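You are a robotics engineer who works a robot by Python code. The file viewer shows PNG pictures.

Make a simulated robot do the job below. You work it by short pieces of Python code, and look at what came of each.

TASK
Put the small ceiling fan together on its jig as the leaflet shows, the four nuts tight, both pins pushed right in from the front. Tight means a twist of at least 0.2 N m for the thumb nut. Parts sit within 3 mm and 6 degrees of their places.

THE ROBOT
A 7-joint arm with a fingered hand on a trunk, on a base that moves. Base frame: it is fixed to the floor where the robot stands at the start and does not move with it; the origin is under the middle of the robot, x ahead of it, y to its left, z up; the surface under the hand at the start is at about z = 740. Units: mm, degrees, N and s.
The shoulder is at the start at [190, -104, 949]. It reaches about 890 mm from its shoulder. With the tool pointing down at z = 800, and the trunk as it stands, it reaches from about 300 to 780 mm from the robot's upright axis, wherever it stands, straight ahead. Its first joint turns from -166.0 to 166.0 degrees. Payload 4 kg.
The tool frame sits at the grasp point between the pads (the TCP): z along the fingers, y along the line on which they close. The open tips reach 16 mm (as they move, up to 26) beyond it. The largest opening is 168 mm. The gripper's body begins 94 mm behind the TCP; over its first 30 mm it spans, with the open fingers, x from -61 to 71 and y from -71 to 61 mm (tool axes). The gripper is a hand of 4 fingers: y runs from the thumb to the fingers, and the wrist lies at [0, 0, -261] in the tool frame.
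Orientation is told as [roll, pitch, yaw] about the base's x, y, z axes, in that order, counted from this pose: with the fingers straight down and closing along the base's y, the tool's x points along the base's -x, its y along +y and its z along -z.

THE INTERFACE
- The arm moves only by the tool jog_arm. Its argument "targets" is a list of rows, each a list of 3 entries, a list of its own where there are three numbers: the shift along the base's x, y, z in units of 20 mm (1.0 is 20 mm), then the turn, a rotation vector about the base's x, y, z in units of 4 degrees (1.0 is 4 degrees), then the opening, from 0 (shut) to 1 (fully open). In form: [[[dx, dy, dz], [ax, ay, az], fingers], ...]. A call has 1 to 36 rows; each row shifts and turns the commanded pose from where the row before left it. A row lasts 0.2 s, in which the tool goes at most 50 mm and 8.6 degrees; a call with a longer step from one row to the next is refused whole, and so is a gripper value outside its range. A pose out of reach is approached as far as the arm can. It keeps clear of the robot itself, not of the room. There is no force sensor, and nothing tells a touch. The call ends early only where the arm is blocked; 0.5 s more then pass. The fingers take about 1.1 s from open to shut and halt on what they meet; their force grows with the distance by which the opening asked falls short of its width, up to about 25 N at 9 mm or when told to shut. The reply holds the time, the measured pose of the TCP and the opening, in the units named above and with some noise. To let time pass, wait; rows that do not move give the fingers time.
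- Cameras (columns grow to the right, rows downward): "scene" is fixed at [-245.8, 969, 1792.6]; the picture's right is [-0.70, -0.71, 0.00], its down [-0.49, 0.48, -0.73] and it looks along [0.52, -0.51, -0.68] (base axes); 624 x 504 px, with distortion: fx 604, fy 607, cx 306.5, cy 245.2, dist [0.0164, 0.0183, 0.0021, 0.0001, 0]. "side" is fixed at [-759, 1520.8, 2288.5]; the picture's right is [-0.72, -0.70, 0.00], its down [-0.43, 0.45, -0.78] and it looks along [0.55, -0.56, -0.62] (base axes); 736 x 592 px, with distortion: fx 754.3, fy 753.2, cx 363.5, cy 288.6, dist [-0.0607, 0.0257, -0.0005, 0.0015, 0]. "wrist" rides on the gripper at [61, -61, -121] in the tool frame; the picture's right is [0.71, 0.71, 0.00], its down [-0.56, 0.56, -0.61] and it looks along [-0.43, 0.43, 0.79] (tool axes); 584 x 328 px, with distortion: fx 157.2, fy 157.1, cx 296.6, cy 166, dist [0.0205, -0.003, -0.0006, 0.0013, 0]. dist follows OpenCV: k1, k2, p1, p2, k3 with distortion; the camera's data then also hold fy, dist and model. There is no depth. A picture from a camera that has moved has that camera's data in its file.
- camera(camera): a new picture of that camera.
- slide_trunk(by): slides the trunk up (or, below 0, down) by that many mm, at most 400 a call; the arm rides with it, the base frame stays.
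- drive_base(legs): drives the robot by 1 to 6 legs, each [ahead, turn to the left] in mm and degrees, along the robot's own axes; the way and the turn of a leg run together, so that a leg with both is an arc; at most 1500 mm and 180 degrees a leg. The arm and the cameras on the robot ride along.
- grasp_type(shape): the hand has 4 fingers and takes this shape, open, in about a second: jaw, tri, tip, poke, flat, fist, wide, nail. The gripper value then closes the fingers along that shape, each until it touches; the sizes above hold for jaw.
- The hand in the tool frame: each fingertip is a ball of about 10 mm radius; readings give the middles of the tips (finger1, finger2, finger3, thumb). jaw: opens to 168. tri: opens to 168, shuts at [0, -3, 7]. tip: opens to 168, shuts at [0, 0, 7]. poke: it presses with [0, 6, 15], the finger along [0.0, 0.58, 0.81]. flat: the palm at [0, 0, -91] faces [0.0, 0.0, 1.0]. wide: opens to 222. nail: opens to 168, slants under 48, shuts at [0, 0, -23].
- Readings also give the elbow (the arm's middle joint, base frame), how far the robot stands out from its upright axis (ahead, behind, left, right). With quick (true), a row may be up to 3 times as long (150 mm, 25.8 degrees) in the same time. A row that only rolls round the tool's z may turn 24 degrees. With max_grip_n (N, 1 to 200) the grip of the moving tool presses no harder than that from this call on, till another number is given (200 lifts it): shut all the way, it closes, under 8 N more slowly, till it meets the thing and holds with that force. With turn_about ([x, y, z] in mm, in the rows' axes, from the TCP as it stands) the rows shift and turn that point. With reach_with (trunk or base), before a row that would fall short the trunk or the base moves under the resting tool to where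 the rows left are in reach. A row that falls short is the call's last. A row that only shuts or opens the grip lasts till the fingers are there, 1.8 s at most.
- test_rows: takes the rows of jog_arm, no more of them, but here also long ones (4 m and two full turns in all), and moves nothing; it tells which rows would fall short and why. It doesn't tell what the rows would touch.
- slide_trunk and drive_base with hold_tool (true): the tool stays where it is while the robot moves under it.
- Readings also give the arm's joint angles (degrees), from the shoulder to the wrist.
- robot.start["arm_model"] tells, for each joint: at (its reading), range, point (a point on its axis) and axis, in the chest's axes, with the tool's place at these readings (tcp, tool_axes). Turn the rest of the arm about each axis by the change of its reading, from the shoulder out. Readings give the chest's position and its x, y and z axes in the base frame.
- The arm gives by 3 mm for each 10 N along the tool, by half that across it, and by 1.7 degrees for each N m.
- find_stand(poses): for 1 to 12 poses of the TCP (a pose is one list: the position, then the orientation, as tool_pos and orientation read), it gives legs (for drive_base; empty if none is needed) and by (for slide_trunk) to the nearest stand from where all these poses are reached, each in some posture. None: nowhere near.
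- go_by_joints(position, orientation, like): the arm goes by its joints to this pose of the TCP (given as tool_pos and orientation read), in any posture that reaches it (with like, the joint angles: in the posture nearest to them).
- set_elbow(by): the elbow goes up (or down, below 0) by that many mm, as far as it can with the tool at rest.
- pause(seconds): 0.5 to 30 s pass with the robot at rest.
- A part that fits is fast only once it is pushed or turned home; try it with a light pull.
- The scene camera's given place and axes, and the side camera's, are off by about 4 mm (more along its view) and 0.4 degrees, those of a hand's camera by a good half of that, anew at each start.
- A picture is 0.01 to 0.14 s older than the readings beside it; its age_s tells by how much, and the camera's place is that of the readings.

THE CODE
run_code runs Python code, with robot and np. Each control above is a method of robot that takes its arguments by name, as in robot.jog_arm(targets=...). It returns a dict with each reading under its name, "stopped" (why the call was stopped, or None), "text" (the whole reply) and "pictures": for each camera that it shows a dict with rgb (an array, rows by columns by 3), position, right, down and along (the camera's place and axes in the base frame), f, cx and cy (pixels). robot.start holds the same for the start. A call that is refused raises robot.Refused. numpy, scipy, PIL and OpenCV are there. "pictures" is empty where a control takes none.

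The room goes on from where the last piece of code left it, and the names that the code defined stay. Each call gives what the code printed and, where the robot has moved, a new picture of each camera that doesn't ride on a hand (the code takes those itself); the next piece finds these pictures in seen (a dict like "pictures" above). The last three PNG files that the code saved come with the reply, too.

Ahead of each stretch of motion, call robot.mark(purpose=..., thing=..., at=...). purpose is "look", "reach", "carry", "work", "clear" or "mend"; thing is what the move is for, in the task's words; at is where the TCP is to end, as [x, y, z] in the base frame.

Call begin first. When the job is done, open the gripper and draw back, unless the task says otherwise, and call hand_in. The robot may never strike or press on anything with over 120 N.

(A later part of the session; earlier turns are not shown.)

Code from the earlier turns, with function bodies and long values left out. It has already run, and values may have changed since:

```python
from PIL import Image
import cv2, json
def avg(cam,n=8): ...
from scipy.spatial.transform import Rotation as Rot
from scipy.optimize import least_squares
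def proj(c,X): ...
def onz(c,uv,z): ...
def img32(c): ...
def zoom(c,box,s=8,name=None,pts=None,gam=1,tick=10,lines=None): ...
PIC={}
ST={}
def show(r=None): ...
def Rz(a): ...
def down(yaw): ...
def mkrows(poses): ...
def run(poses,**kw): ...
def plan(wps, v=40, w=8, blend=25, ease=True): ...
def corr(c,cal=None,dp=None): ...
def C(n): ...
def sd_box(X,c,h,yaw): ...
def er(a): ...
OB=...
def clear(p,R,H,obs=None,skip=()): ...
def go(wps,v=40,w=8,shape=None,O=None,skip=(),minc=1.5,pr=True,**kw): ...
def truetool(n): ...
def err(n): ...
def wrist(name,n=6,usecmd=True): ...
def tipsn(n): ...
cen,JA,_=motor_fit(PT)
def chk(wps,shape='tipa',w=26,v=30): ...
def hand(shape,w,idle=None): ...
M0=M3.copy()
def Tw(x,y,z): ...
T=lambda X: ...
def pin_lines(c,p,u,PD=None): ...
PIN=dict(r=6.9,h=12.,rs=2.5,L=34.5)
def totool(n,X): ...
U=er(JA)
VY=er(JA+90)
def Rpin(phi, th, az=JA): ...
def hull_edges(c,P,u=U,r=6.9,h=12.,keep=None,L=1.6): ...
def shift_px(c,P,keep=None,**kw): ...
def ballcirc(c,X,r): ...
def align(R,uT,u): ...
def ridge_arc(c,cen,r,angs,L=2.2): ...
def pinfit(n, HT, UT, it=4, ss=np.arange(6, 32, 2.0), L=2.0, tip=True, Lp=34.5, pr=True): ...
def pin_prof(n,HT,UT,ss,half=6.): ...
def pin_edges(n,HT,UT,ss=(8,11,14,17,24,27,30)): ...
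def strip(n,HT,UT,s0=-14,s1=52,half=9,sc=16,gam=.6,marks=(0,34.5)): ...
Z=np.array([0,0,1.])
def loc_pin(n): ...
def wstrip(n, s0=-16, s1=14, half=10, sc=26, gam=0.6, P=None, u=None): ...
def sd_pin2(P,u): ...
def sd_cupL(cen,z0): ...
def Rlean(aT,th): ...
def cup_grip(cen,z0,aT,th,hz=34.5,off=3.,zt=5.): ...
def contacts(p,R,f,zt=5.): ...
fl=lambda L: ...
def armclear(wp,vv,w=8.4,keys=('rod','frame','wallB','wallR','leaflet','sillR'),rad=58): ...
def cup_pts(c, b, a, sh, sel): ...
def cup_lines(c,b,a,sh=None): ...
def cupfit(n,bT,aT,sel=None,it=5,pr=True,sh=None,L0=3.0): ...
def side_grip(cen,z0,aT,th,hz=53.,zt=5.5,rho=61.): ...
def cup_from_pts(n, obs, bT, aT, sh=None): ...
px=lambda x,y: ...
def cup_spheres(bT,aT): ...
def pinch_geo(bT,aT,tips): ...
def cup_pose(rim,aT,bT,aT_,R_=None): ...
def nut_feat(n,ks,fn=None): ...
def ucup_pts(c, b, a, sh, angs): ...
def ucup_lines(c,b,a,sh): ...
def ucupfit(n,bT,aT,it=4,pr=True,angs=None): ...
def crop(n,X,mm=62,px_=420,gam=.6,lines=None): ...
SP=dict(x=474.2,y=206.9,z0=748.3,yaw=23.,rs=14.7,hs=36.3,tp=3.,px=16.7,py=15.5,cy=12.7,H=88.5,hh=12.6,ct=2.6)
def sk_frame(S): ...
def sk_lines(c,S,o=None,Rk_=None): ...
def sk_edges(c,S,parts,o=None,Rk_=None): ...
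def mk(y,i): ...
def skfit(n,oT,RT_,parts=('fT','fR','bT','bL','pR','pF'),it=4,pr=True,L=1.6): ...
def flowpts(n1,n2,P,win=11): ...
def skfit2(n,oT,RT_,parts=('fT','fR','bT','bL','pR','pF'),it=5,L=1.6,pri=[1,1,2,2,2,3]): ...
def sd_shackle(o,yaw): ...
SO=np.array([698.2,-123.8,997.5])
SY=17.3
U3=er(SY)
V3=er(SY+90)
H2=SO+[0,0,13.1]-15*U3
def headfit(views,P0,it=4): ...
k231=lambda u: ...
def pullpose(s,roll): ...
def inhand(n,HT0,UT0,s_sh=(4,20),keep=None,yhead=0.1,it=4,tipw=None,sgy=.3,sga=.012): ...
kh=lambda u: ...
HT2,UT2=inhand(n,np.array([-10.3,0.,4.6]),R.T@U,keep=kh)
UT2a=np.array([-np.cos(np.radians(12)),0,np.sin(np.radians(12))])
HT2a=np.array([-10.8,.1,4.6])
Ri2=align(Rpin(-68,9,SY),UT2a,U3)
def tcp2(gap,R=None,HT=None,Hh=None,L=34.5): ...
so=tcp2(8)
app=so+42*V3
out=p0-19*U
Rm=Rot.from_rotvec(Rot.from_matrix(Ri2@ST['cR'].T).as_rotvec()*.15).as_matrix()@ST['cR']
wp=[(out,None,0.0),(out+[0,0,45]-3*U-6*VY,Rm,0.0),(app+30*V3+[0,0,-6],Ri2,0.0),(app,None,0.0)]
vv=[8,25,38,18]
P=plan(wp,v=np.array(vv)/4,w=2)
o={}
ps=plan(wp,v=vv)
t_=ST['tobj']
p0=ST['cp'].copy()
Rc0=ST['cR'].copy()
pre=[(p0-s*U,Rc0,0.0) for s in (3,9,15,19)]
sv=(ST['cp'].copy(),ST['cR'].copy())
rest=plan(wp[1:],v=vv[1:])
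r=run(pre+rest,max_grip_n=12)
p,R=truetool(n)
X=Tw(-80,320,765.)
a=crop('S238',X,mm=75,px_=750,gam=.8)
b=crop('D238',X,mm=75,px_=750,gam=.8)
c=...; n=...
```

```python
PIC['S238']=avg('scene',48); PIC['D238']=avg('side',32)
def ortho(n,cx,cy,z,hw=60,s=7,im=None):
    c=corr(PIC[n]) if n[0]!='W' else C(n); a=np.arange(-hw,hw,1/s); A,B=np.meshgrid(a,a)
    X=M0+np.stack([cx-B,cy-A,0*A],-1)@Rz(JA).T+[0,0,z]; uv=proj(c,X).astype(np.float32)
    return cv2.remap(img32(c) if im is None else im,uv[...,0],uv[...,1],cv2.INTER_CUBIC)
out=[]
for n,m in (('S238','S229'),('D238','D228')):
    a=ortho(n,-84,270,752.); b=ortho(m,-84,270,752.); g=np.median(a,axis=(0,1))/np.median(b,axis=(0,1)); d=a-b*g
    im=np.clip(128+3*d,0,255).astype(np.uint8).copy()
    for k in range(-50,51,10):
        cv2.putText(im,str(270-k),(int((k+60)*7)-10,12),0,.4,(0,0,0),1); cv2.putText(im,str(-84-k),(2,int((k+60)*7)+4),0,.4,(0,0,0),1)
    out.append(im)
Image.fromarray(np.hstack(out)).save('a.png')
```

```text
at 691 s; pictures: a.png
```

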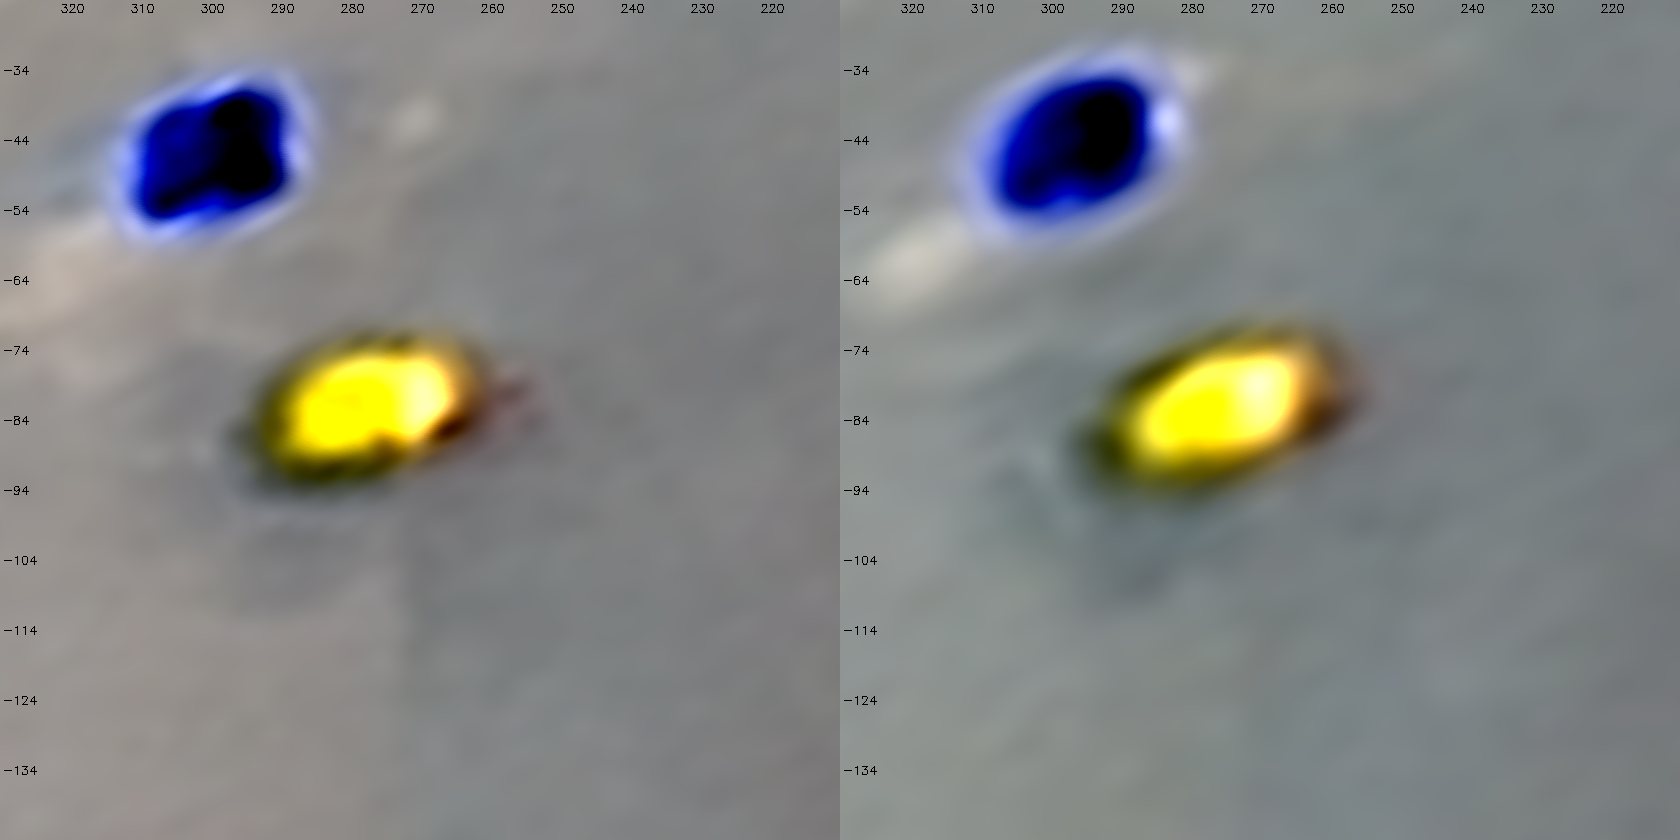

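```python
ST['tobj']=None
Ph=Tw(-84,282.5,756.)
Rh=down(-66.); hv=Ph+[0,0,62]-12*U
p0=ST['cp'].copy(); rv=Rot.from_matrix(Rh@ST['cR'].T).as_rotvec(); print(np.degrees(np.linalg.norm(rv)))
Rf=lambda f:Rot.from_rotvec(rv*f).as_matrix()@ST['cR']
wp=[(p0+75*VY+[0,0,-8],Rf(.15),.3),(hv+[0,0,45]-15*VY,Rf(.92),90/168),(hv,Rh,90/168)]
vv=[38,38,25]
for w in (5,90): print(chk(wp,'tipa',w,vv))
print(armclear(wp,vv,keys=('shackle','rod','frame','wallB','leaflet','bladeFL','bladeFR')))
ps=plan(wp,v=vv); print(len(ps),robot.test_rows(targets=mkrows(ps))['text'][:300])
```

```text
109.48768493744204
[('bladeFL', 17.2), ('block', 27.2), ('shackle', 39.2), ('cupU', 43.3), ('rod', 45.8), ('post1', 51.7)]
[('block', 12.7), ('bladeFL', 17.2), ('shackle', 39.2), ('cupU', 41.2), ('rod', 45.8), ('post1', 51.7)]
({'shackle': 179.4, 'rod': 191.4, 'frame': 250.8, 'wallB': 275.8, 'leaflet': 241.7, 'bladeFL': 136.3, 'bladeFR': 265.4}, array([  87., -133.,   36.,  104.,   -0.,   40.,   22.]))
16 every row is in reach
fingertips at the last pose, as now bent (base frame): [[476.0, 230.0, 826.0], [533.0, 125.0, 811.0], [573.0, 11.0, 827.0], [515.0, 117.0, 811.0]]
at 691 s; pictures: scene, side
```

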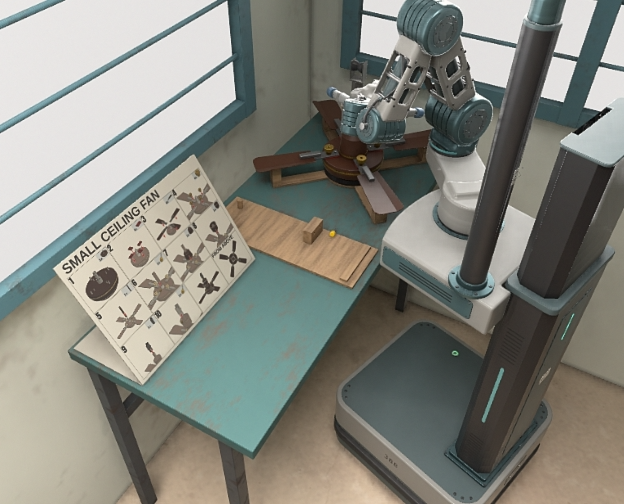

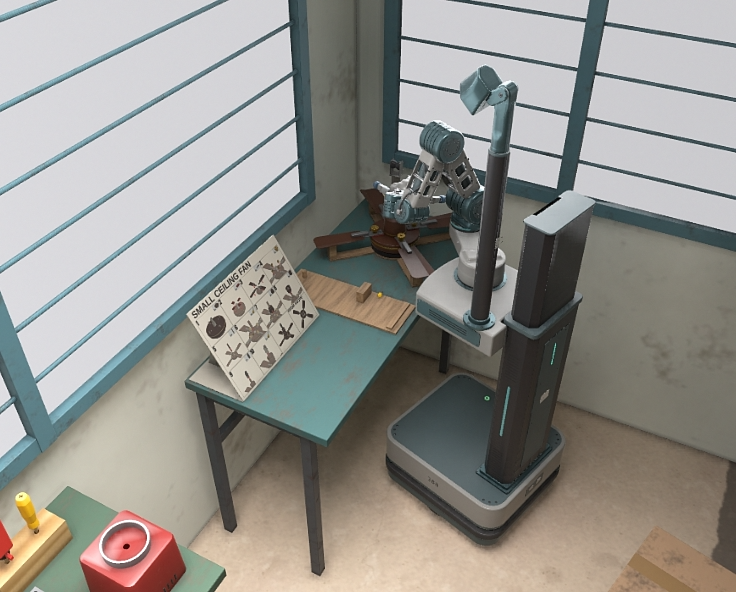

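```python
robot.mark(purpose='mend',thing='second pin',at=(Ph+[0,0,9]).tolist())
r=go(wp,v=vv)
wrist('W239',10); n='W239'; c=C(n); print(err(n))
zoom(c,(0,0,584,328),2,'b.png',gam=.6,tick=50);
uv=proj(c,Ph); print(uv); b=(int(uv[0]-60),int(uv[1]-30),int(uv[0]+45),int(uv[1]+60))
zoom(c,b,11,'a.png',gam=.6);
```

```text
t 694.4 pos [524.8, 121.0, 817.4] ori [-0.1, -0.4, -66.3] w 89.7 stop None
   q [66.1, -118.1, 29.6, 117.0, 0.3, 33.8, 28.2] tips [[124.5, -0.3, -13.2], [0.5, 54.3, 7.3], [-123.8, -0.4, -12.8], [-0.4, -54.7, 7.4]] trunk [-569.0, 21.0]
   cmd [526.1  121.44 818.  ] [  0.   0. -66.] meas-cmd [-1.3  -0.44 -0.6 ]
[-0.62 -0.09 -0.29]
[300.57 136.53]
at 694 s; pictures: scene, side, b.png, a.png
```

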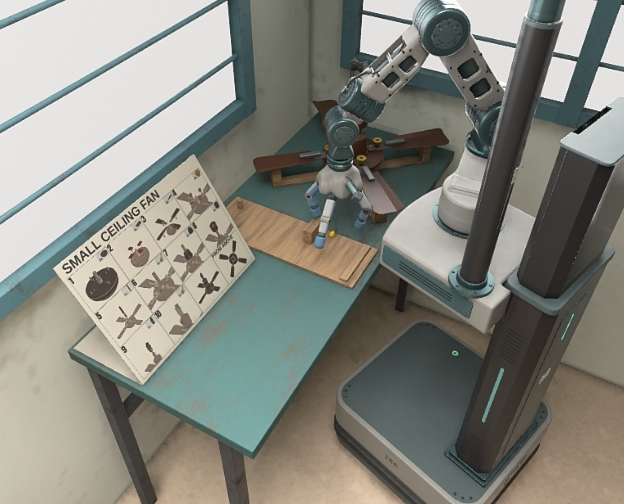

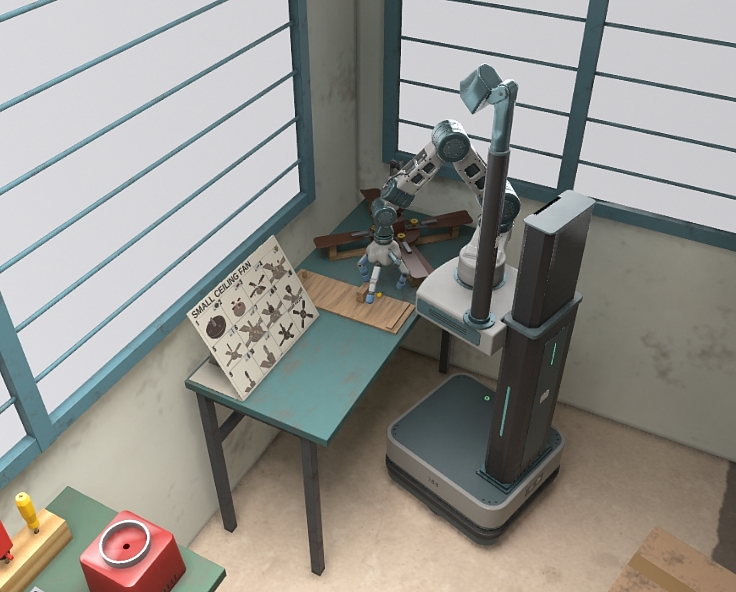

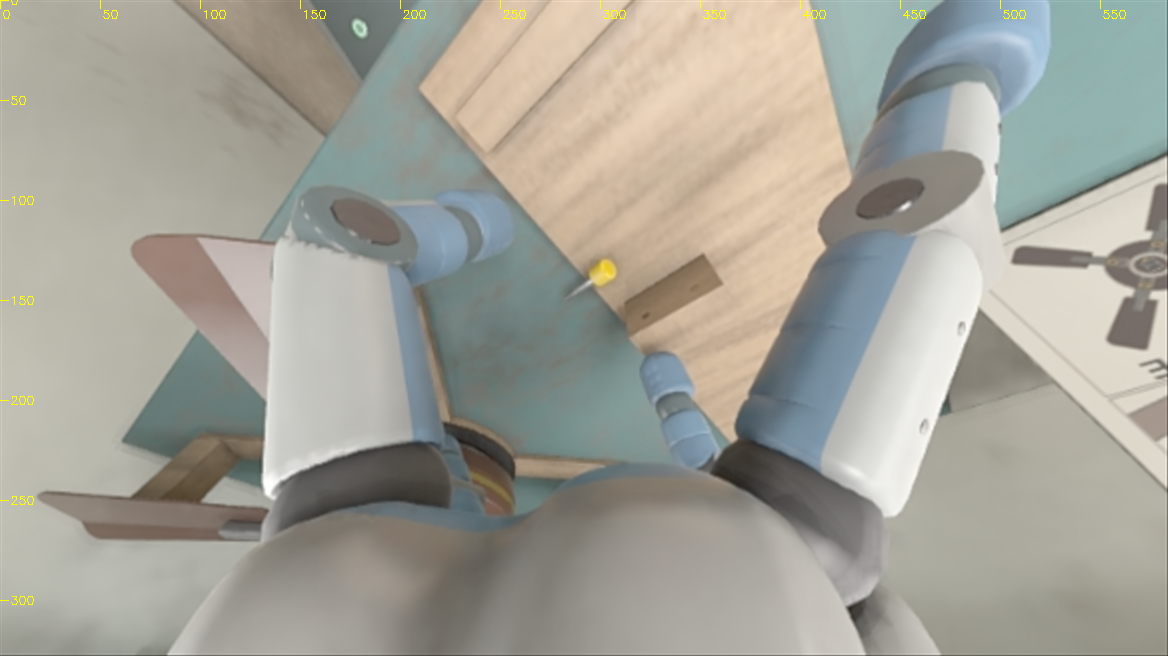

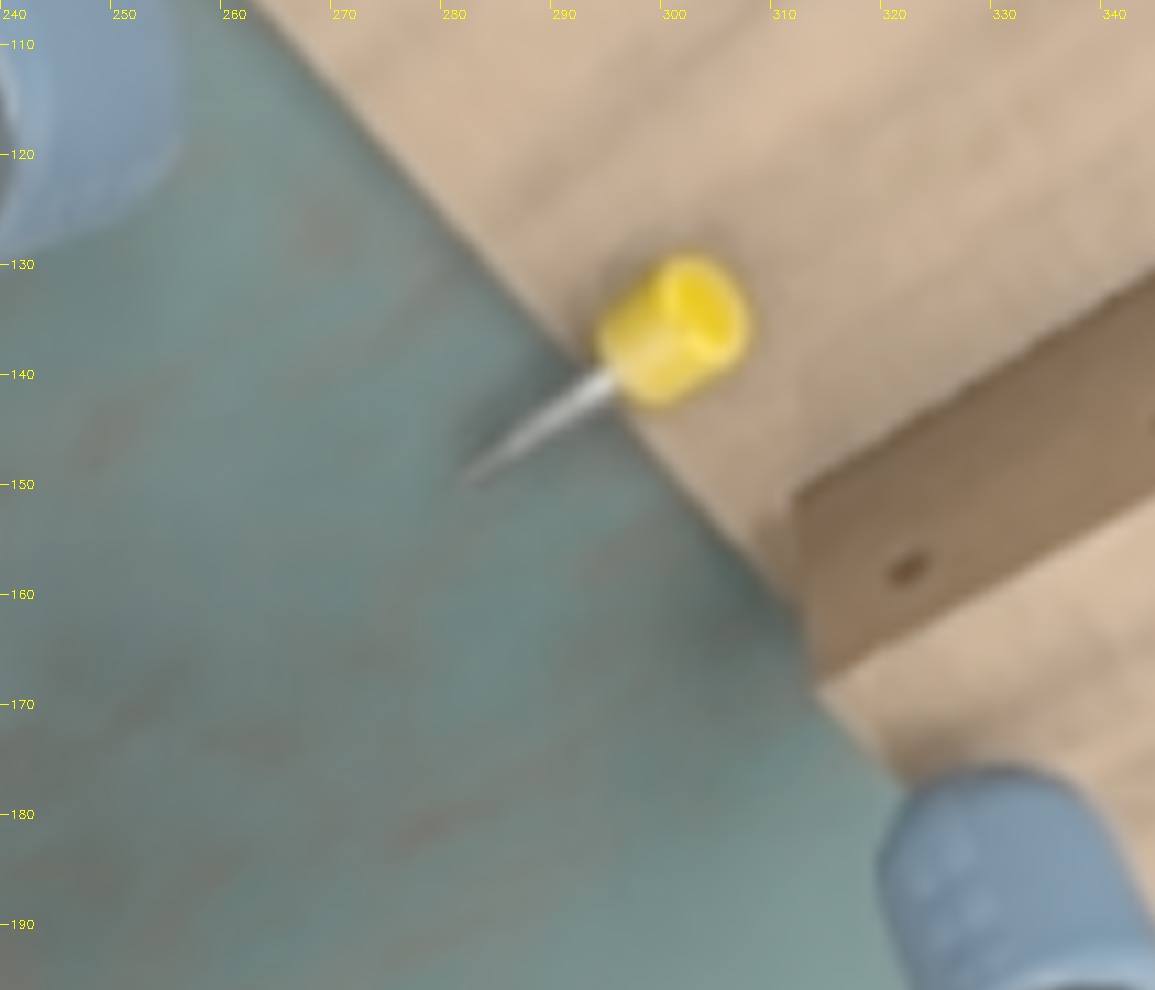

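```python
n='W239'; c=C(n)
print('edge',[T(onz(c,np.array(u),748.3)).round(1) for u in ([263,106.],[287.5,134.3],[303,151.5],[312.5,162.])])
print('block bottom R',T(onz(c,np.array([312,151.]),748.3)).round(1),'top R',[T(onz(c,np.array([314.2,168.6]),z)).round(1) for z in (786.,789.)],'hole1',T(onz(c,np.array([322.6,157.6]),776.2)).round(1))
print('tip',T(onz(c,np.array([282.,149.8]),744.8)).round(1))
def lyingfit(n,x0,it=4,keep=None,ss=(6,28)):
    c=C(n); x=np.array(x0,float)
    def pose(x):
        u=np.cos(np.radians(x[4]))*er(x[3])-np.sin(np.radians(x[4]))*Z; return Tw(x[0],x[1],x[2]),u
    for i in range(it):
        P,u=pose(x); X,q,nn=hull_edges(c,P,u=u,keep=keep,L=1.8 if i<2 else 1.2); cen=proj(c,P-6*u); sg=np.sign(((proj(c,X)-cen)*nn).sum(1))
        e1=np.cross(u,Z); e1/=np.linalg.norm(e1); e2=np.cross(u,e1); Xl=np.c_[(X-P)@u,(X-P)@e1,(X-P)@e2]
        def f(y):
            P_,u_=pose(y); a=np.cross(u_,Z); a/=np.linalg.norm(a); b=np.cross(u_,a); W=P_+Xl[:,:1]*u_+Xl[:,1:2]*a+Xl[:,2:]*b
            tip=P_+y[5]*u_
            return np.r_[(((proj(c,W)-q)*nn).sum(1)+sg*y[6])/.2,(y[2]-748.3-6.5*np.cos(np.radians(y[4])))/.3,(tip[2]-744.7)/.3,(proj(c,tip)-TIPPX)/.4,(y[6]+.3)/.15]
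        s=least_squares(f,np.r_[x[:6],-.3],loss='soft_l1'); x=s.x[:6]
    print(x.round(2),'res',round(np.median(np.abs(s.fun))*.2,2)); return pose(x)+(x,)
TIPPX=np.array([282.5,149.3])
PL,UL,xl=lyingfit(n,[-83,277,755,-70,15,36],keep=lambda u:~((u[:,0]<297)&(u[:,1]>138.5)&(u[:,1]<141.8)))
PD=dict(PIN,L=xl[5])
zoom(c,(270,120,330,175),16,'a.png',gam=.6,lines=pin_lines(c,PL,UL,PD))
Image.fromarray(strip(n,totool(n,PL),truetool(n)[1].T@UL,s1=50,sc=18)).save('b.png')
```

```text
edge [array([-138.9,  269.1,  748.3]), array([-93.7, 268.6, 748.3]), array([-59.7, 268.8, 748.3]), array([-36.1, 269. , 748.3])]
block bottom R [-52.6 279.4 748.3] top R [array([-51.7, 278.6, 786. ]), array([-53.9, 279.8, 789. ])] hole1 [-52.9 292.8 776.2]
tip [-78.5 245.5 744.8]
[-83.13 278.02 754.61 -64.31  17.49  33.32] res 0.12
at 694 s; pictures: a.png, b.png
```

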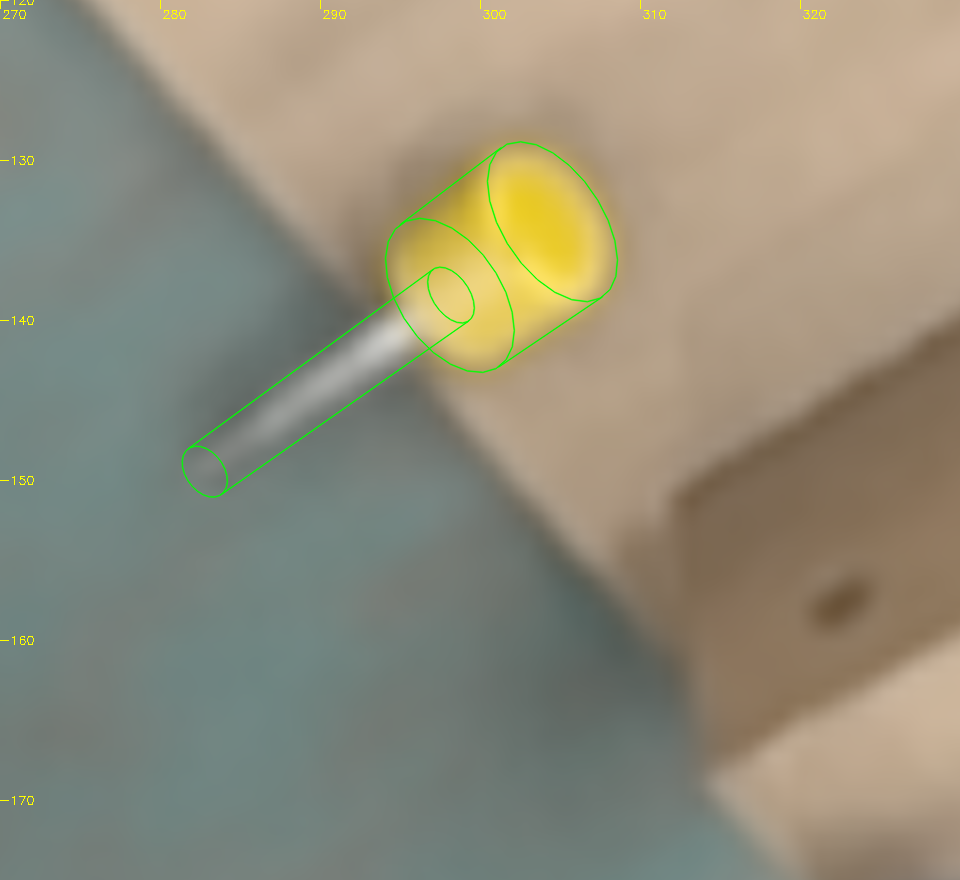

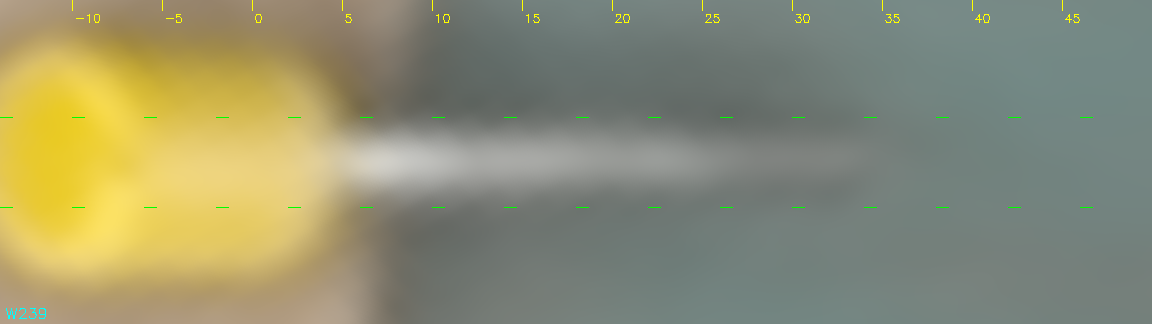

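```python
OB['block']=lambda X:sd_box(X,Tw(-40.5,309.3,768.),np.array([12.4,30,20.]),JA)
OB['tray']=lambda X:sd_box(X,Tw(3,(268.8+418)/2,744.3),np.array([215,(418-268.8)/2,4]),JA)
OB['pin2']=sd_pin2(PL,UL)
Rn=down(-68.); wn=122; tn=wn/2+9.5
thumb=Rn@np.array([0,-tn,7.])
B0=Tw(-65.7,286.8,759.6); B1=Tw(-83.5,287.6,759.6)
e=err('W239')
for B in (B0+[0,0,40],B0+[0,0,12],B0,B1): print(T(B-thumb),fl(clear(B-thumb,Rn,hand('tip',wn))[:5]))
wp=[(B0-thumb+[0,0,44]-e,Rn,wn/168),(B0-thumb+[0,0,14]-e,None,wn/168)]
for w in (90,wn): print(chk(wp,'tip',w,30))
print(robot.test_rows(targets=mkrows(plan(wp,v=30)+[(B0-thumb,Rn,wn/168),(B1-thumb,Rn,wn/168)]))['text'][:200])
```

```text
[  4.5 293.4 806.6] [(7.8, 'block'), (29.7, 'pin2'), (42.0, 'tray'), (48.0, 'table'), (69.3, 'bladeBL')]
[  4.5 293.4 778.6] [(2.6, 'block'), (7.6, 'pin2'), (14.0, 'tray'), (20.0, 'table'), (63.1, 'leaflet')]
[  4.5 293.4 766.6] [(2.0, 'tray'), (2.6, 'block'), (2.9, 'pin2'), (8.0, 'table'), (57.8, 'leaflet')]
[-13.3 294.2 766.6] [(-10.7, 'pin2'), (2.0, 'tray'), (8.0, 'table'), (20.4, 'block'), (71.5, 'leaflet')]
[('block', -13.4), ('tray', 16.3), ('bladeFL', 19.2), ('pin2', 23.1), ('rail', 53.1)]
[('block', 2.0), ('pin2', 9.4), ('tray', 16.3), ('bladeFL', 19.2), ('rail', 48.6)]
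every row is in reach
fingertips at the last pose, as now bent (base frame): [[554.0, 271.0, 778.0], [650.0, 176.0, 759.0], [646.0, 41.0, 779.0], [549.0, 136.0, 759.0]]
at 694 s; pictures: scene, side
```

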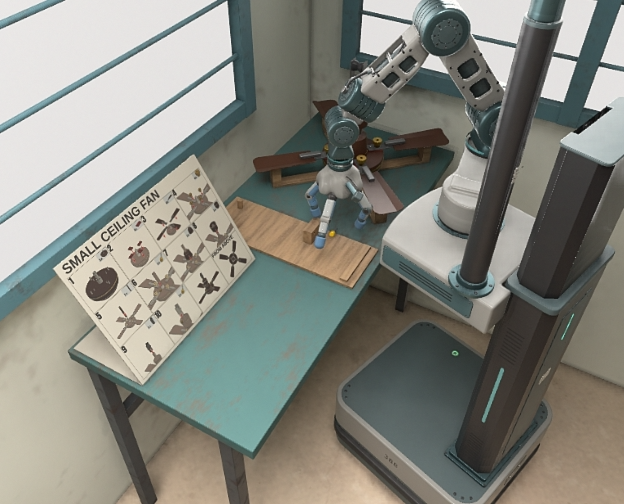

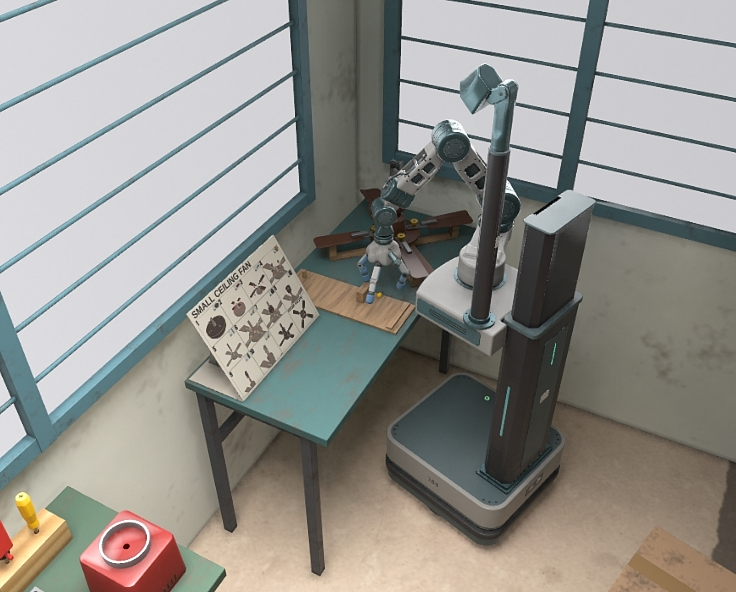

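```python
robot.mark(purpose='mend',thing='second pin',at=(B1-thumb).tolist())
r=go([(B0-thumb+[0,0,45]-e,Rn,wn/168)],v=28)
wrist('W240',8); n='W240'; c=C(n); print(err(n)); print('thumb T',T(tipsn(n)[3]))
TIPPX0=TIPPX.copy()
print(shift_px(c,PL,u=UL))
blk=[np.array([Tw(-52.8,279.4,748.3),Tw(-52.8,279.4,788),Tw(-28,279.4,788),Tw(-28,339,788),Tw(-52.8,339,788),Tw(-52.8,279.4,788)]),np.array([Tw(-52.8,339,788),Tw(-52.8,339,748.3)])]
uv=proj(c,PL); print(uv); b=(int(uv[0]-45),int(uv[1]-30),int(uv[0]+65),int(uv[1]+60))
zoom(c,b,10,'a.png',gam=.6,lines=pin_lines(c,PL,UL)+blk+[ballcirc(c,tipsn(n)[3],10)]);
```

```text
t 695.8 pos [617.5, 159.7, 811.6] ori [-0.5, -0.2, -68.1] w 123.5 stop None
   q [55.2, -101.5, 39.7, 99.4, -0.1, 41.4, 24.6] tips [[124.5, -0.3, -13.2], [0.1, 70.8, 7.1], [-123.8, -0.4, -12.8], [0.0, -69.9, 6.9]] trunk [-569.0, 21.0]
   cmd [619.89 160.75 811.89] [  0.   0. -68.] meas-cmd [-2.39 -1.05 -0.29]
[-1.09 -0.45 -0.27]
thumb T [-65.7 286.7 805.3]
(array([-0.28, -0.96, -0.42]), 41, np.float64(0.23))
[225.11  76.02]
at 696 s; pictures: scene, side, a.png
```

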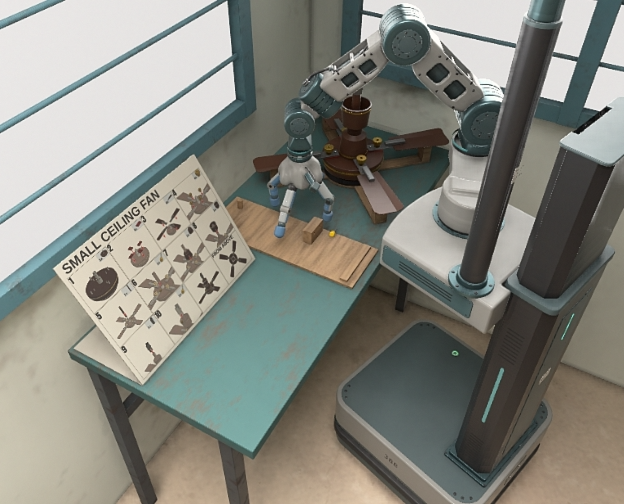

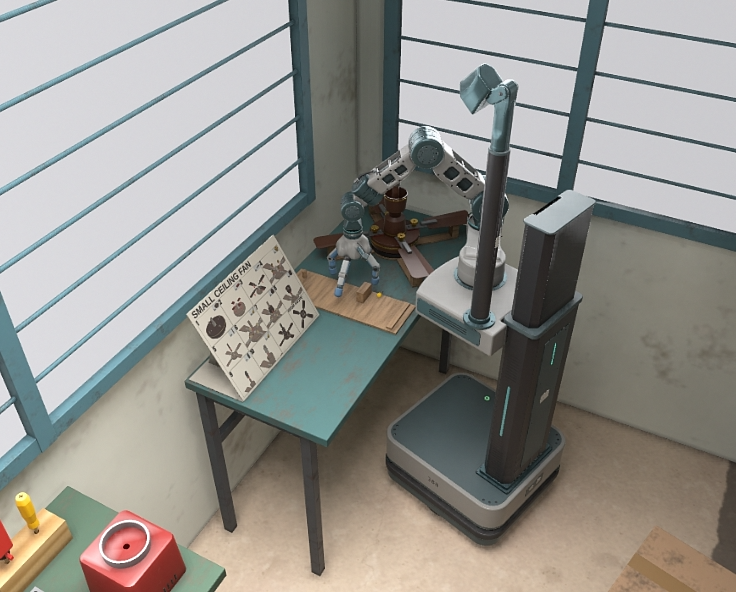

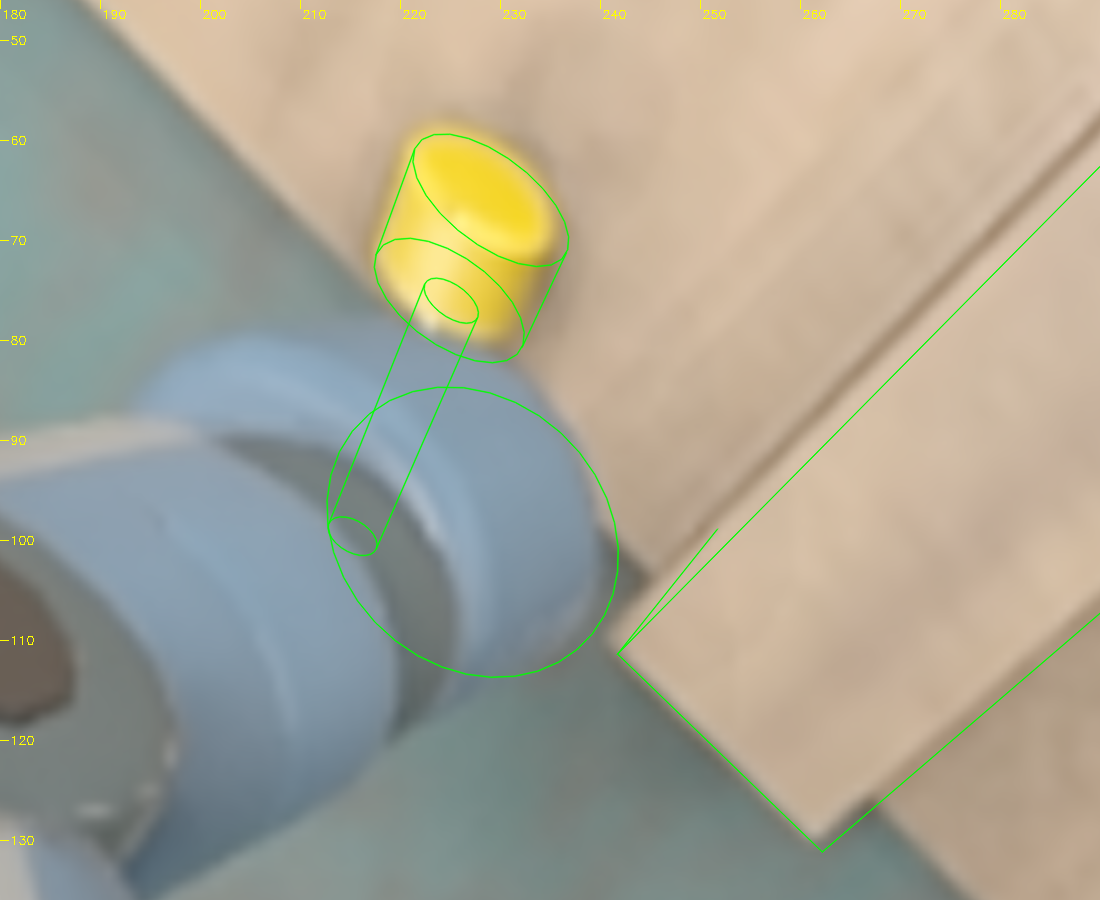

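```python
th0=tipsn('W240')[3]; c0=ST['cp'].copy(); cm=lambda B:c0+(B-th0)
B0=Tw(-66.6,286.8,759.8); B1=Tw(-84.5,287.6,759.6)
ps=[(cm(B0+[0,0,h]),Rn,wn/168) for h in (38,25,13,5,1)]+[(cm(B0+f*(B1-B0)),Rn,wn/168) for f in (.08,.2,.35,.5,.65,.8,.92,1.)]
r=run(ps); show(r)
wrist('W241',8); n='W241'; c=C(n); print(err(n)); print('thumb T',T(tipsn(n)[3]))
zoom(c,(150,20,300,150),7,'a.png',gam=.6,lines=pin_lines(c,PL,UL)+blk);
```

```text
t 698.7 pos [599.7, 157.1, 766.4] ori [-0.4, 0.0, -68.2] w 123.2 stop None
   q [57.1, -105.0, 45.2, 101.3, 0.0, 33.9, 26.1] tips [[124.5, -0.3, -13.2], [0.1, 70.8, 7.1], [-123.8, -0.4, -12.8], [0.0, -69.9, 6.9]] trunk [-569.0, 21.0]
   cmd [601.65 156.18 766.23] [  0.   0. -68.] meas-cmd [-1.95  0.92  0.17]
[-1.34  0.54 -0.03]
thumb T [-84.4 288.7 759.7]
at 699 s; pictures: scene, side, a.png
```

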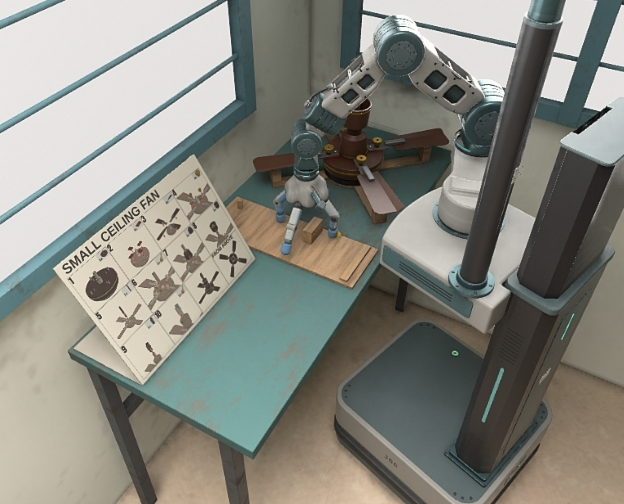

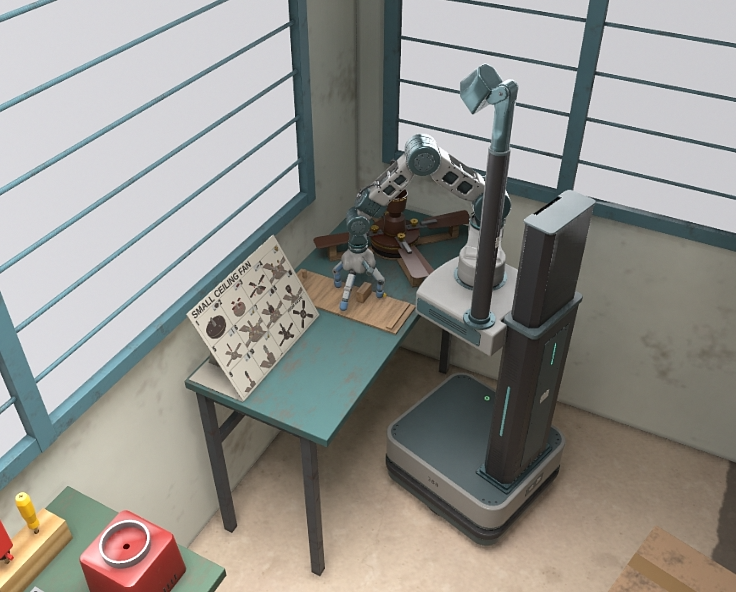

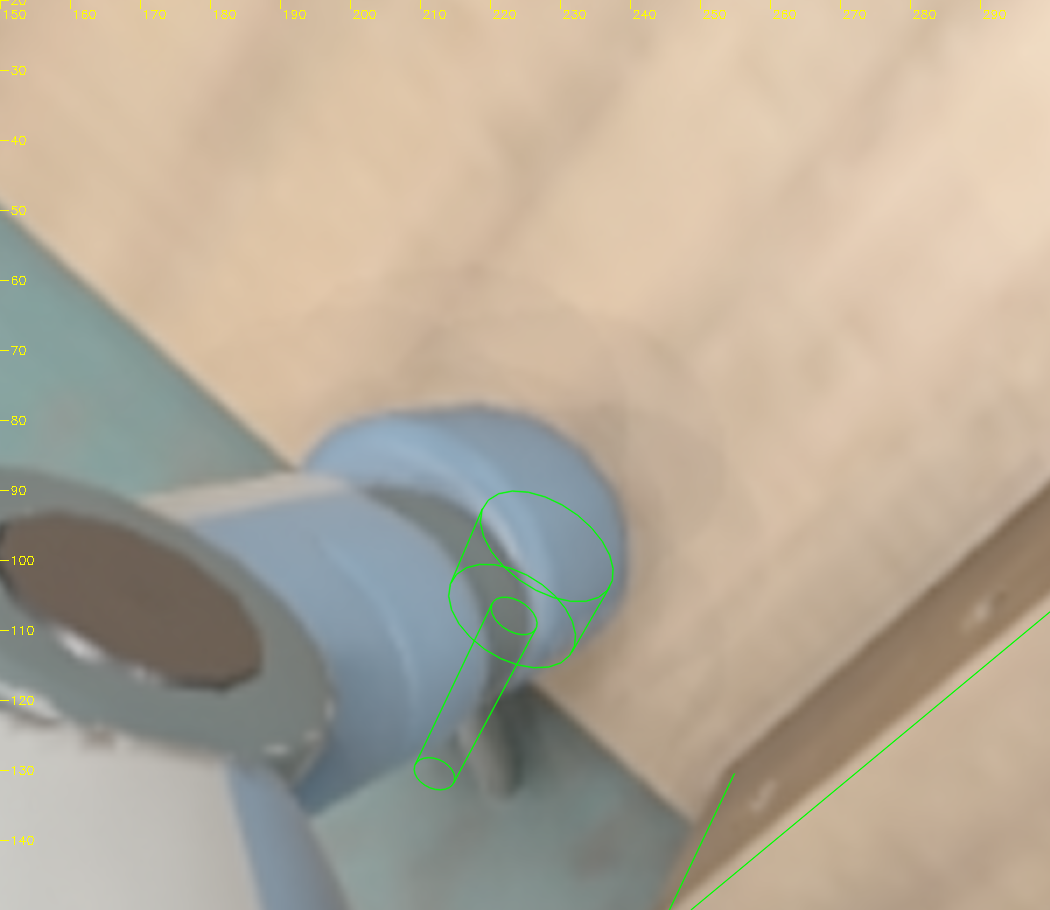

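```python
c=C('W241'); print('tip',T(onz(c,np.array([221.3,131.5]),744.8)).round(1),'shank',T(onz(c,np.array([217.5,121.5]),747.5)).round(1))
PIC['S242']=avg('scene',24); PIC['D242']=avg('side',16)
X=Tw(-90,275,755.)
a=crop('S242',X,mm=50,px_=600,gam=.8); b=zoom(c,(200,105,245,150),13,gam=.6); b=cv2.resize(b,(600,600))
Image.fromarray(np.hstack([a,b])).save('a.png')
n='S242'; cs=corr(PIC[n]); uv=proj(cs,X); im=img32(cs); x0,y0=int(uv[0])-12,int(uv[1])-12; sub=im[y0:y0+24,x0:x0+24]; y=(sub[...,0]+sub[...,1])/2-sub[...,2]; y=np.maximum(y-65,0)
yy,xx=np.mgrid[:24,:24]; u=np.array([x0+(y*xx).sum()/y.sum(),y0+(y*yy).sum()/y.sum()]); print(u,T(onz(cs,u,756.)).round(1))
```

```text
tip [-71.8 251.8 744.8] shank [-79.7 259.6 747.5]
[338.57 234.23] [-100.8  277.5  756. ]
at 699 s; pictures: a.png
```

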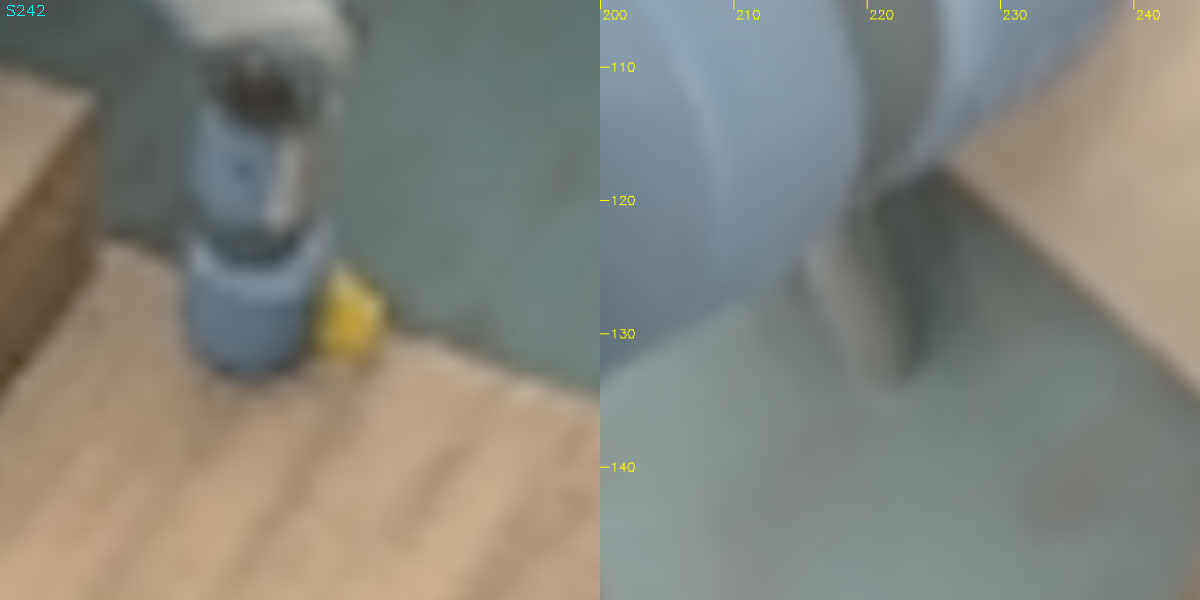

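```python
azl=-25.5; UL=np.cos(np.radians(17))*er(azl)-np.sin(np.radians(17))*Z; PL=Tw(-95.7,273.5,754.6); OB['pin2']=sd_pin2(PL,UL)
def Rlie(az,pitch=-2.7,roll=0): return Rpin(roll,pitch,az)
Rl=Rlie(azl); G=PL-8*UL; pg=G+[0,0,1.5]-6.5*Rl[:,2]; hv=pg+[0,0,16]
p0=ST['cp'].copy(); e=np.array([-.9,0,-.3])
rv=Rot.from_matrix(Rl@ST['cR'].T).as_rotvec(); Rf=lambda f:Rot.from_rotvec(rv*f).as_matrix()@ST['cR']
wp=[(p0+[0,0,14]+2*U,None,wn/168),(p0+[0,0,48]-3*U,Rf(.05),100/168),(hv+[0,0,32]+6*U-e,Rf(.92),32/168),(hv-e,Rl,32/168)]
vv=[14,30,22,14]
P=plan(wp,v=vv); 
lag=[wn,wn]+[168*g for _,_,g in P]
for i,(p_,R_,g_) in enumerate(P): print(T(p_).round(0),round(168*g_),fl(clear(p_,R_,hand('tip',168*g_))[:2]),fl(clear(p_,R_,hand('tip',lag[i]))[:2]))
print(fl(clear(pg,Rl,hand('tip',30))[:5]),fl(clear(pg,Rl,hand('tipc',8))[:5]))
print(robot.test_rows(targets=mkrows(P+[(pg,Rl,.2)]))['text'][:200])
```

```text
[-13. 294. 772.] 122 [(5.7, 'pin2'), (7.9, 'tray')] [(5.7, 'pin2'), (7.9, 'tray')]
[-13. 294. 791.] 115 [(17.3, 'block'), (19.4, 'pin2')] [(17.4, 'pin2'), (20.4, 'block')]
[-19. 294. 814.] 98 [(21.1, 'block'), (40.4, 'pin2')] [(30.9, 'block'), (35.6, 'pin2')]
[-34. 291. 814.] 85 [(27.1, 'block'), (37.1, 'pin2')] [(34.1, 'pin2'), (40.5, 'block')]
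[-49. 287. 814.] 71 [(18.1, 'block'), (35.7, 'pin2')] [(28.1, 'block'), (35.5, 'pin2')]
[-64. 284. 814.] 58 [(9.2, 'block'), (35.5, 'pin2')] [(10.8, 'block'), (37.8, 'pin2')]
[-80. 281. 813.] 45 [(9.1, 'block'), (35.9, 'pin2')] [(9.0, 'block'), (40.1, 'bladeFL')]
[-94. 278. 813.] 32 [(20.2, 'block'), (36.3, 'pin2')] [(13.4, 'block'), (32.0, 'bladeFL')]
[-97. 278. 800.] 32 [(15.8, 'block'), (25.9, 'pin2')] [(12.0, 'block'), (28.8, 'bladeFL')]
[-99. 278. 788.] 32 [(13.3, 'block'), (17.1, 'pin2')] [(13.3, 'block'), (17.1, 'pin2')]
[-100.  278.  781.] 32 [(12.1, 'block'), (13.8, 'pin2')] [(12.1, 'block'), (13.8, 'pin2')]
[(0.3, 'tray'), (6.3, 'table'), (7.0, 'block'), (8.0, 'pin2'), (15.8, 'bladeFL')] [(-3.0, 'pin2'), (0.3, 'tray'), (1.2, 'rail'), (3.8, 'table'), (12.0, 'block')]
every row is in reach
fingertips at the last pose, as now bent (base frame): [[409.0, 169.0, 783.0], [551.0, 180.0, 757.0], [633.0, 62.0, 771.0], [490.0, 53.0, 758.0]]
at 699 s; pictures: scene, side
```

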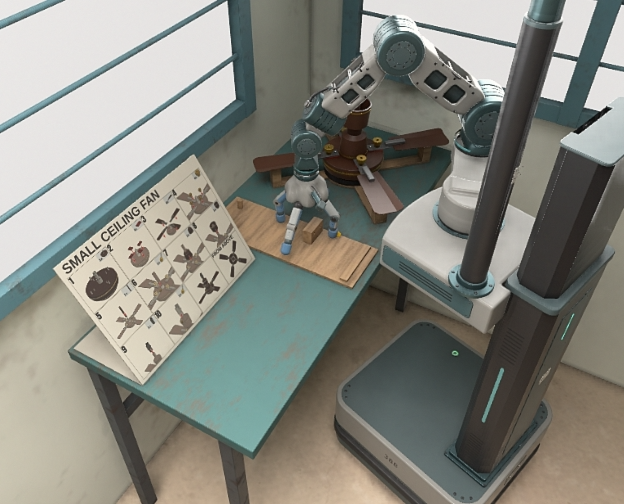

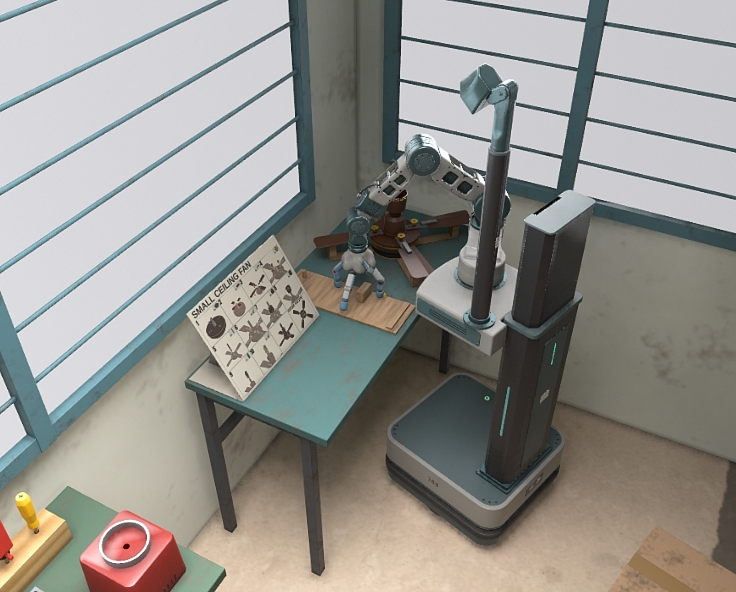

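```python
robot.mark(purpose='mend',thing='second pin',at=pg.tolist())
r=run(P,max_grip_n=200); show(r)
wrist('W243',10); n='W243'; c=C(n); print(err(n))
uv=proj(c,PL); print(uv); b=(int(uv[0]-45),int(uv[1]-35),int(uv[0]+40),int(uv[1]+40))
Image.fromarray(np.hstack([zoom(c,b,9,gam=.6),zoom(c,b,9,gam=.6,lines=pin_lines(c,PL,UL))])).save('a.png')
```

```text
t 701.4 pos [520.3, 113.9, 781.7] ori [-0.1, 2.6, -25.7] w 31.5 stop None
   q [63.0, -112.6, 33.5, 120.1, -2.8, 27.2, -13.3] tips [[124.5, -0.3, -13.2], [-0.3, 25.0, 6.9], [-123.1, -0.1, -12.1], [-0.2, -25.0, 6.3]] trunk [-569.0, 21.0]
   cmd [523.24 116.06 781.23] [  0.    2.7 -25.5] meas-cmd [-2.94 -2.16  0.47]
[-2.95 -2.09  0.2 ]
[289.59 150.93]
at 701 s; pictures: scene, side, a.png
```

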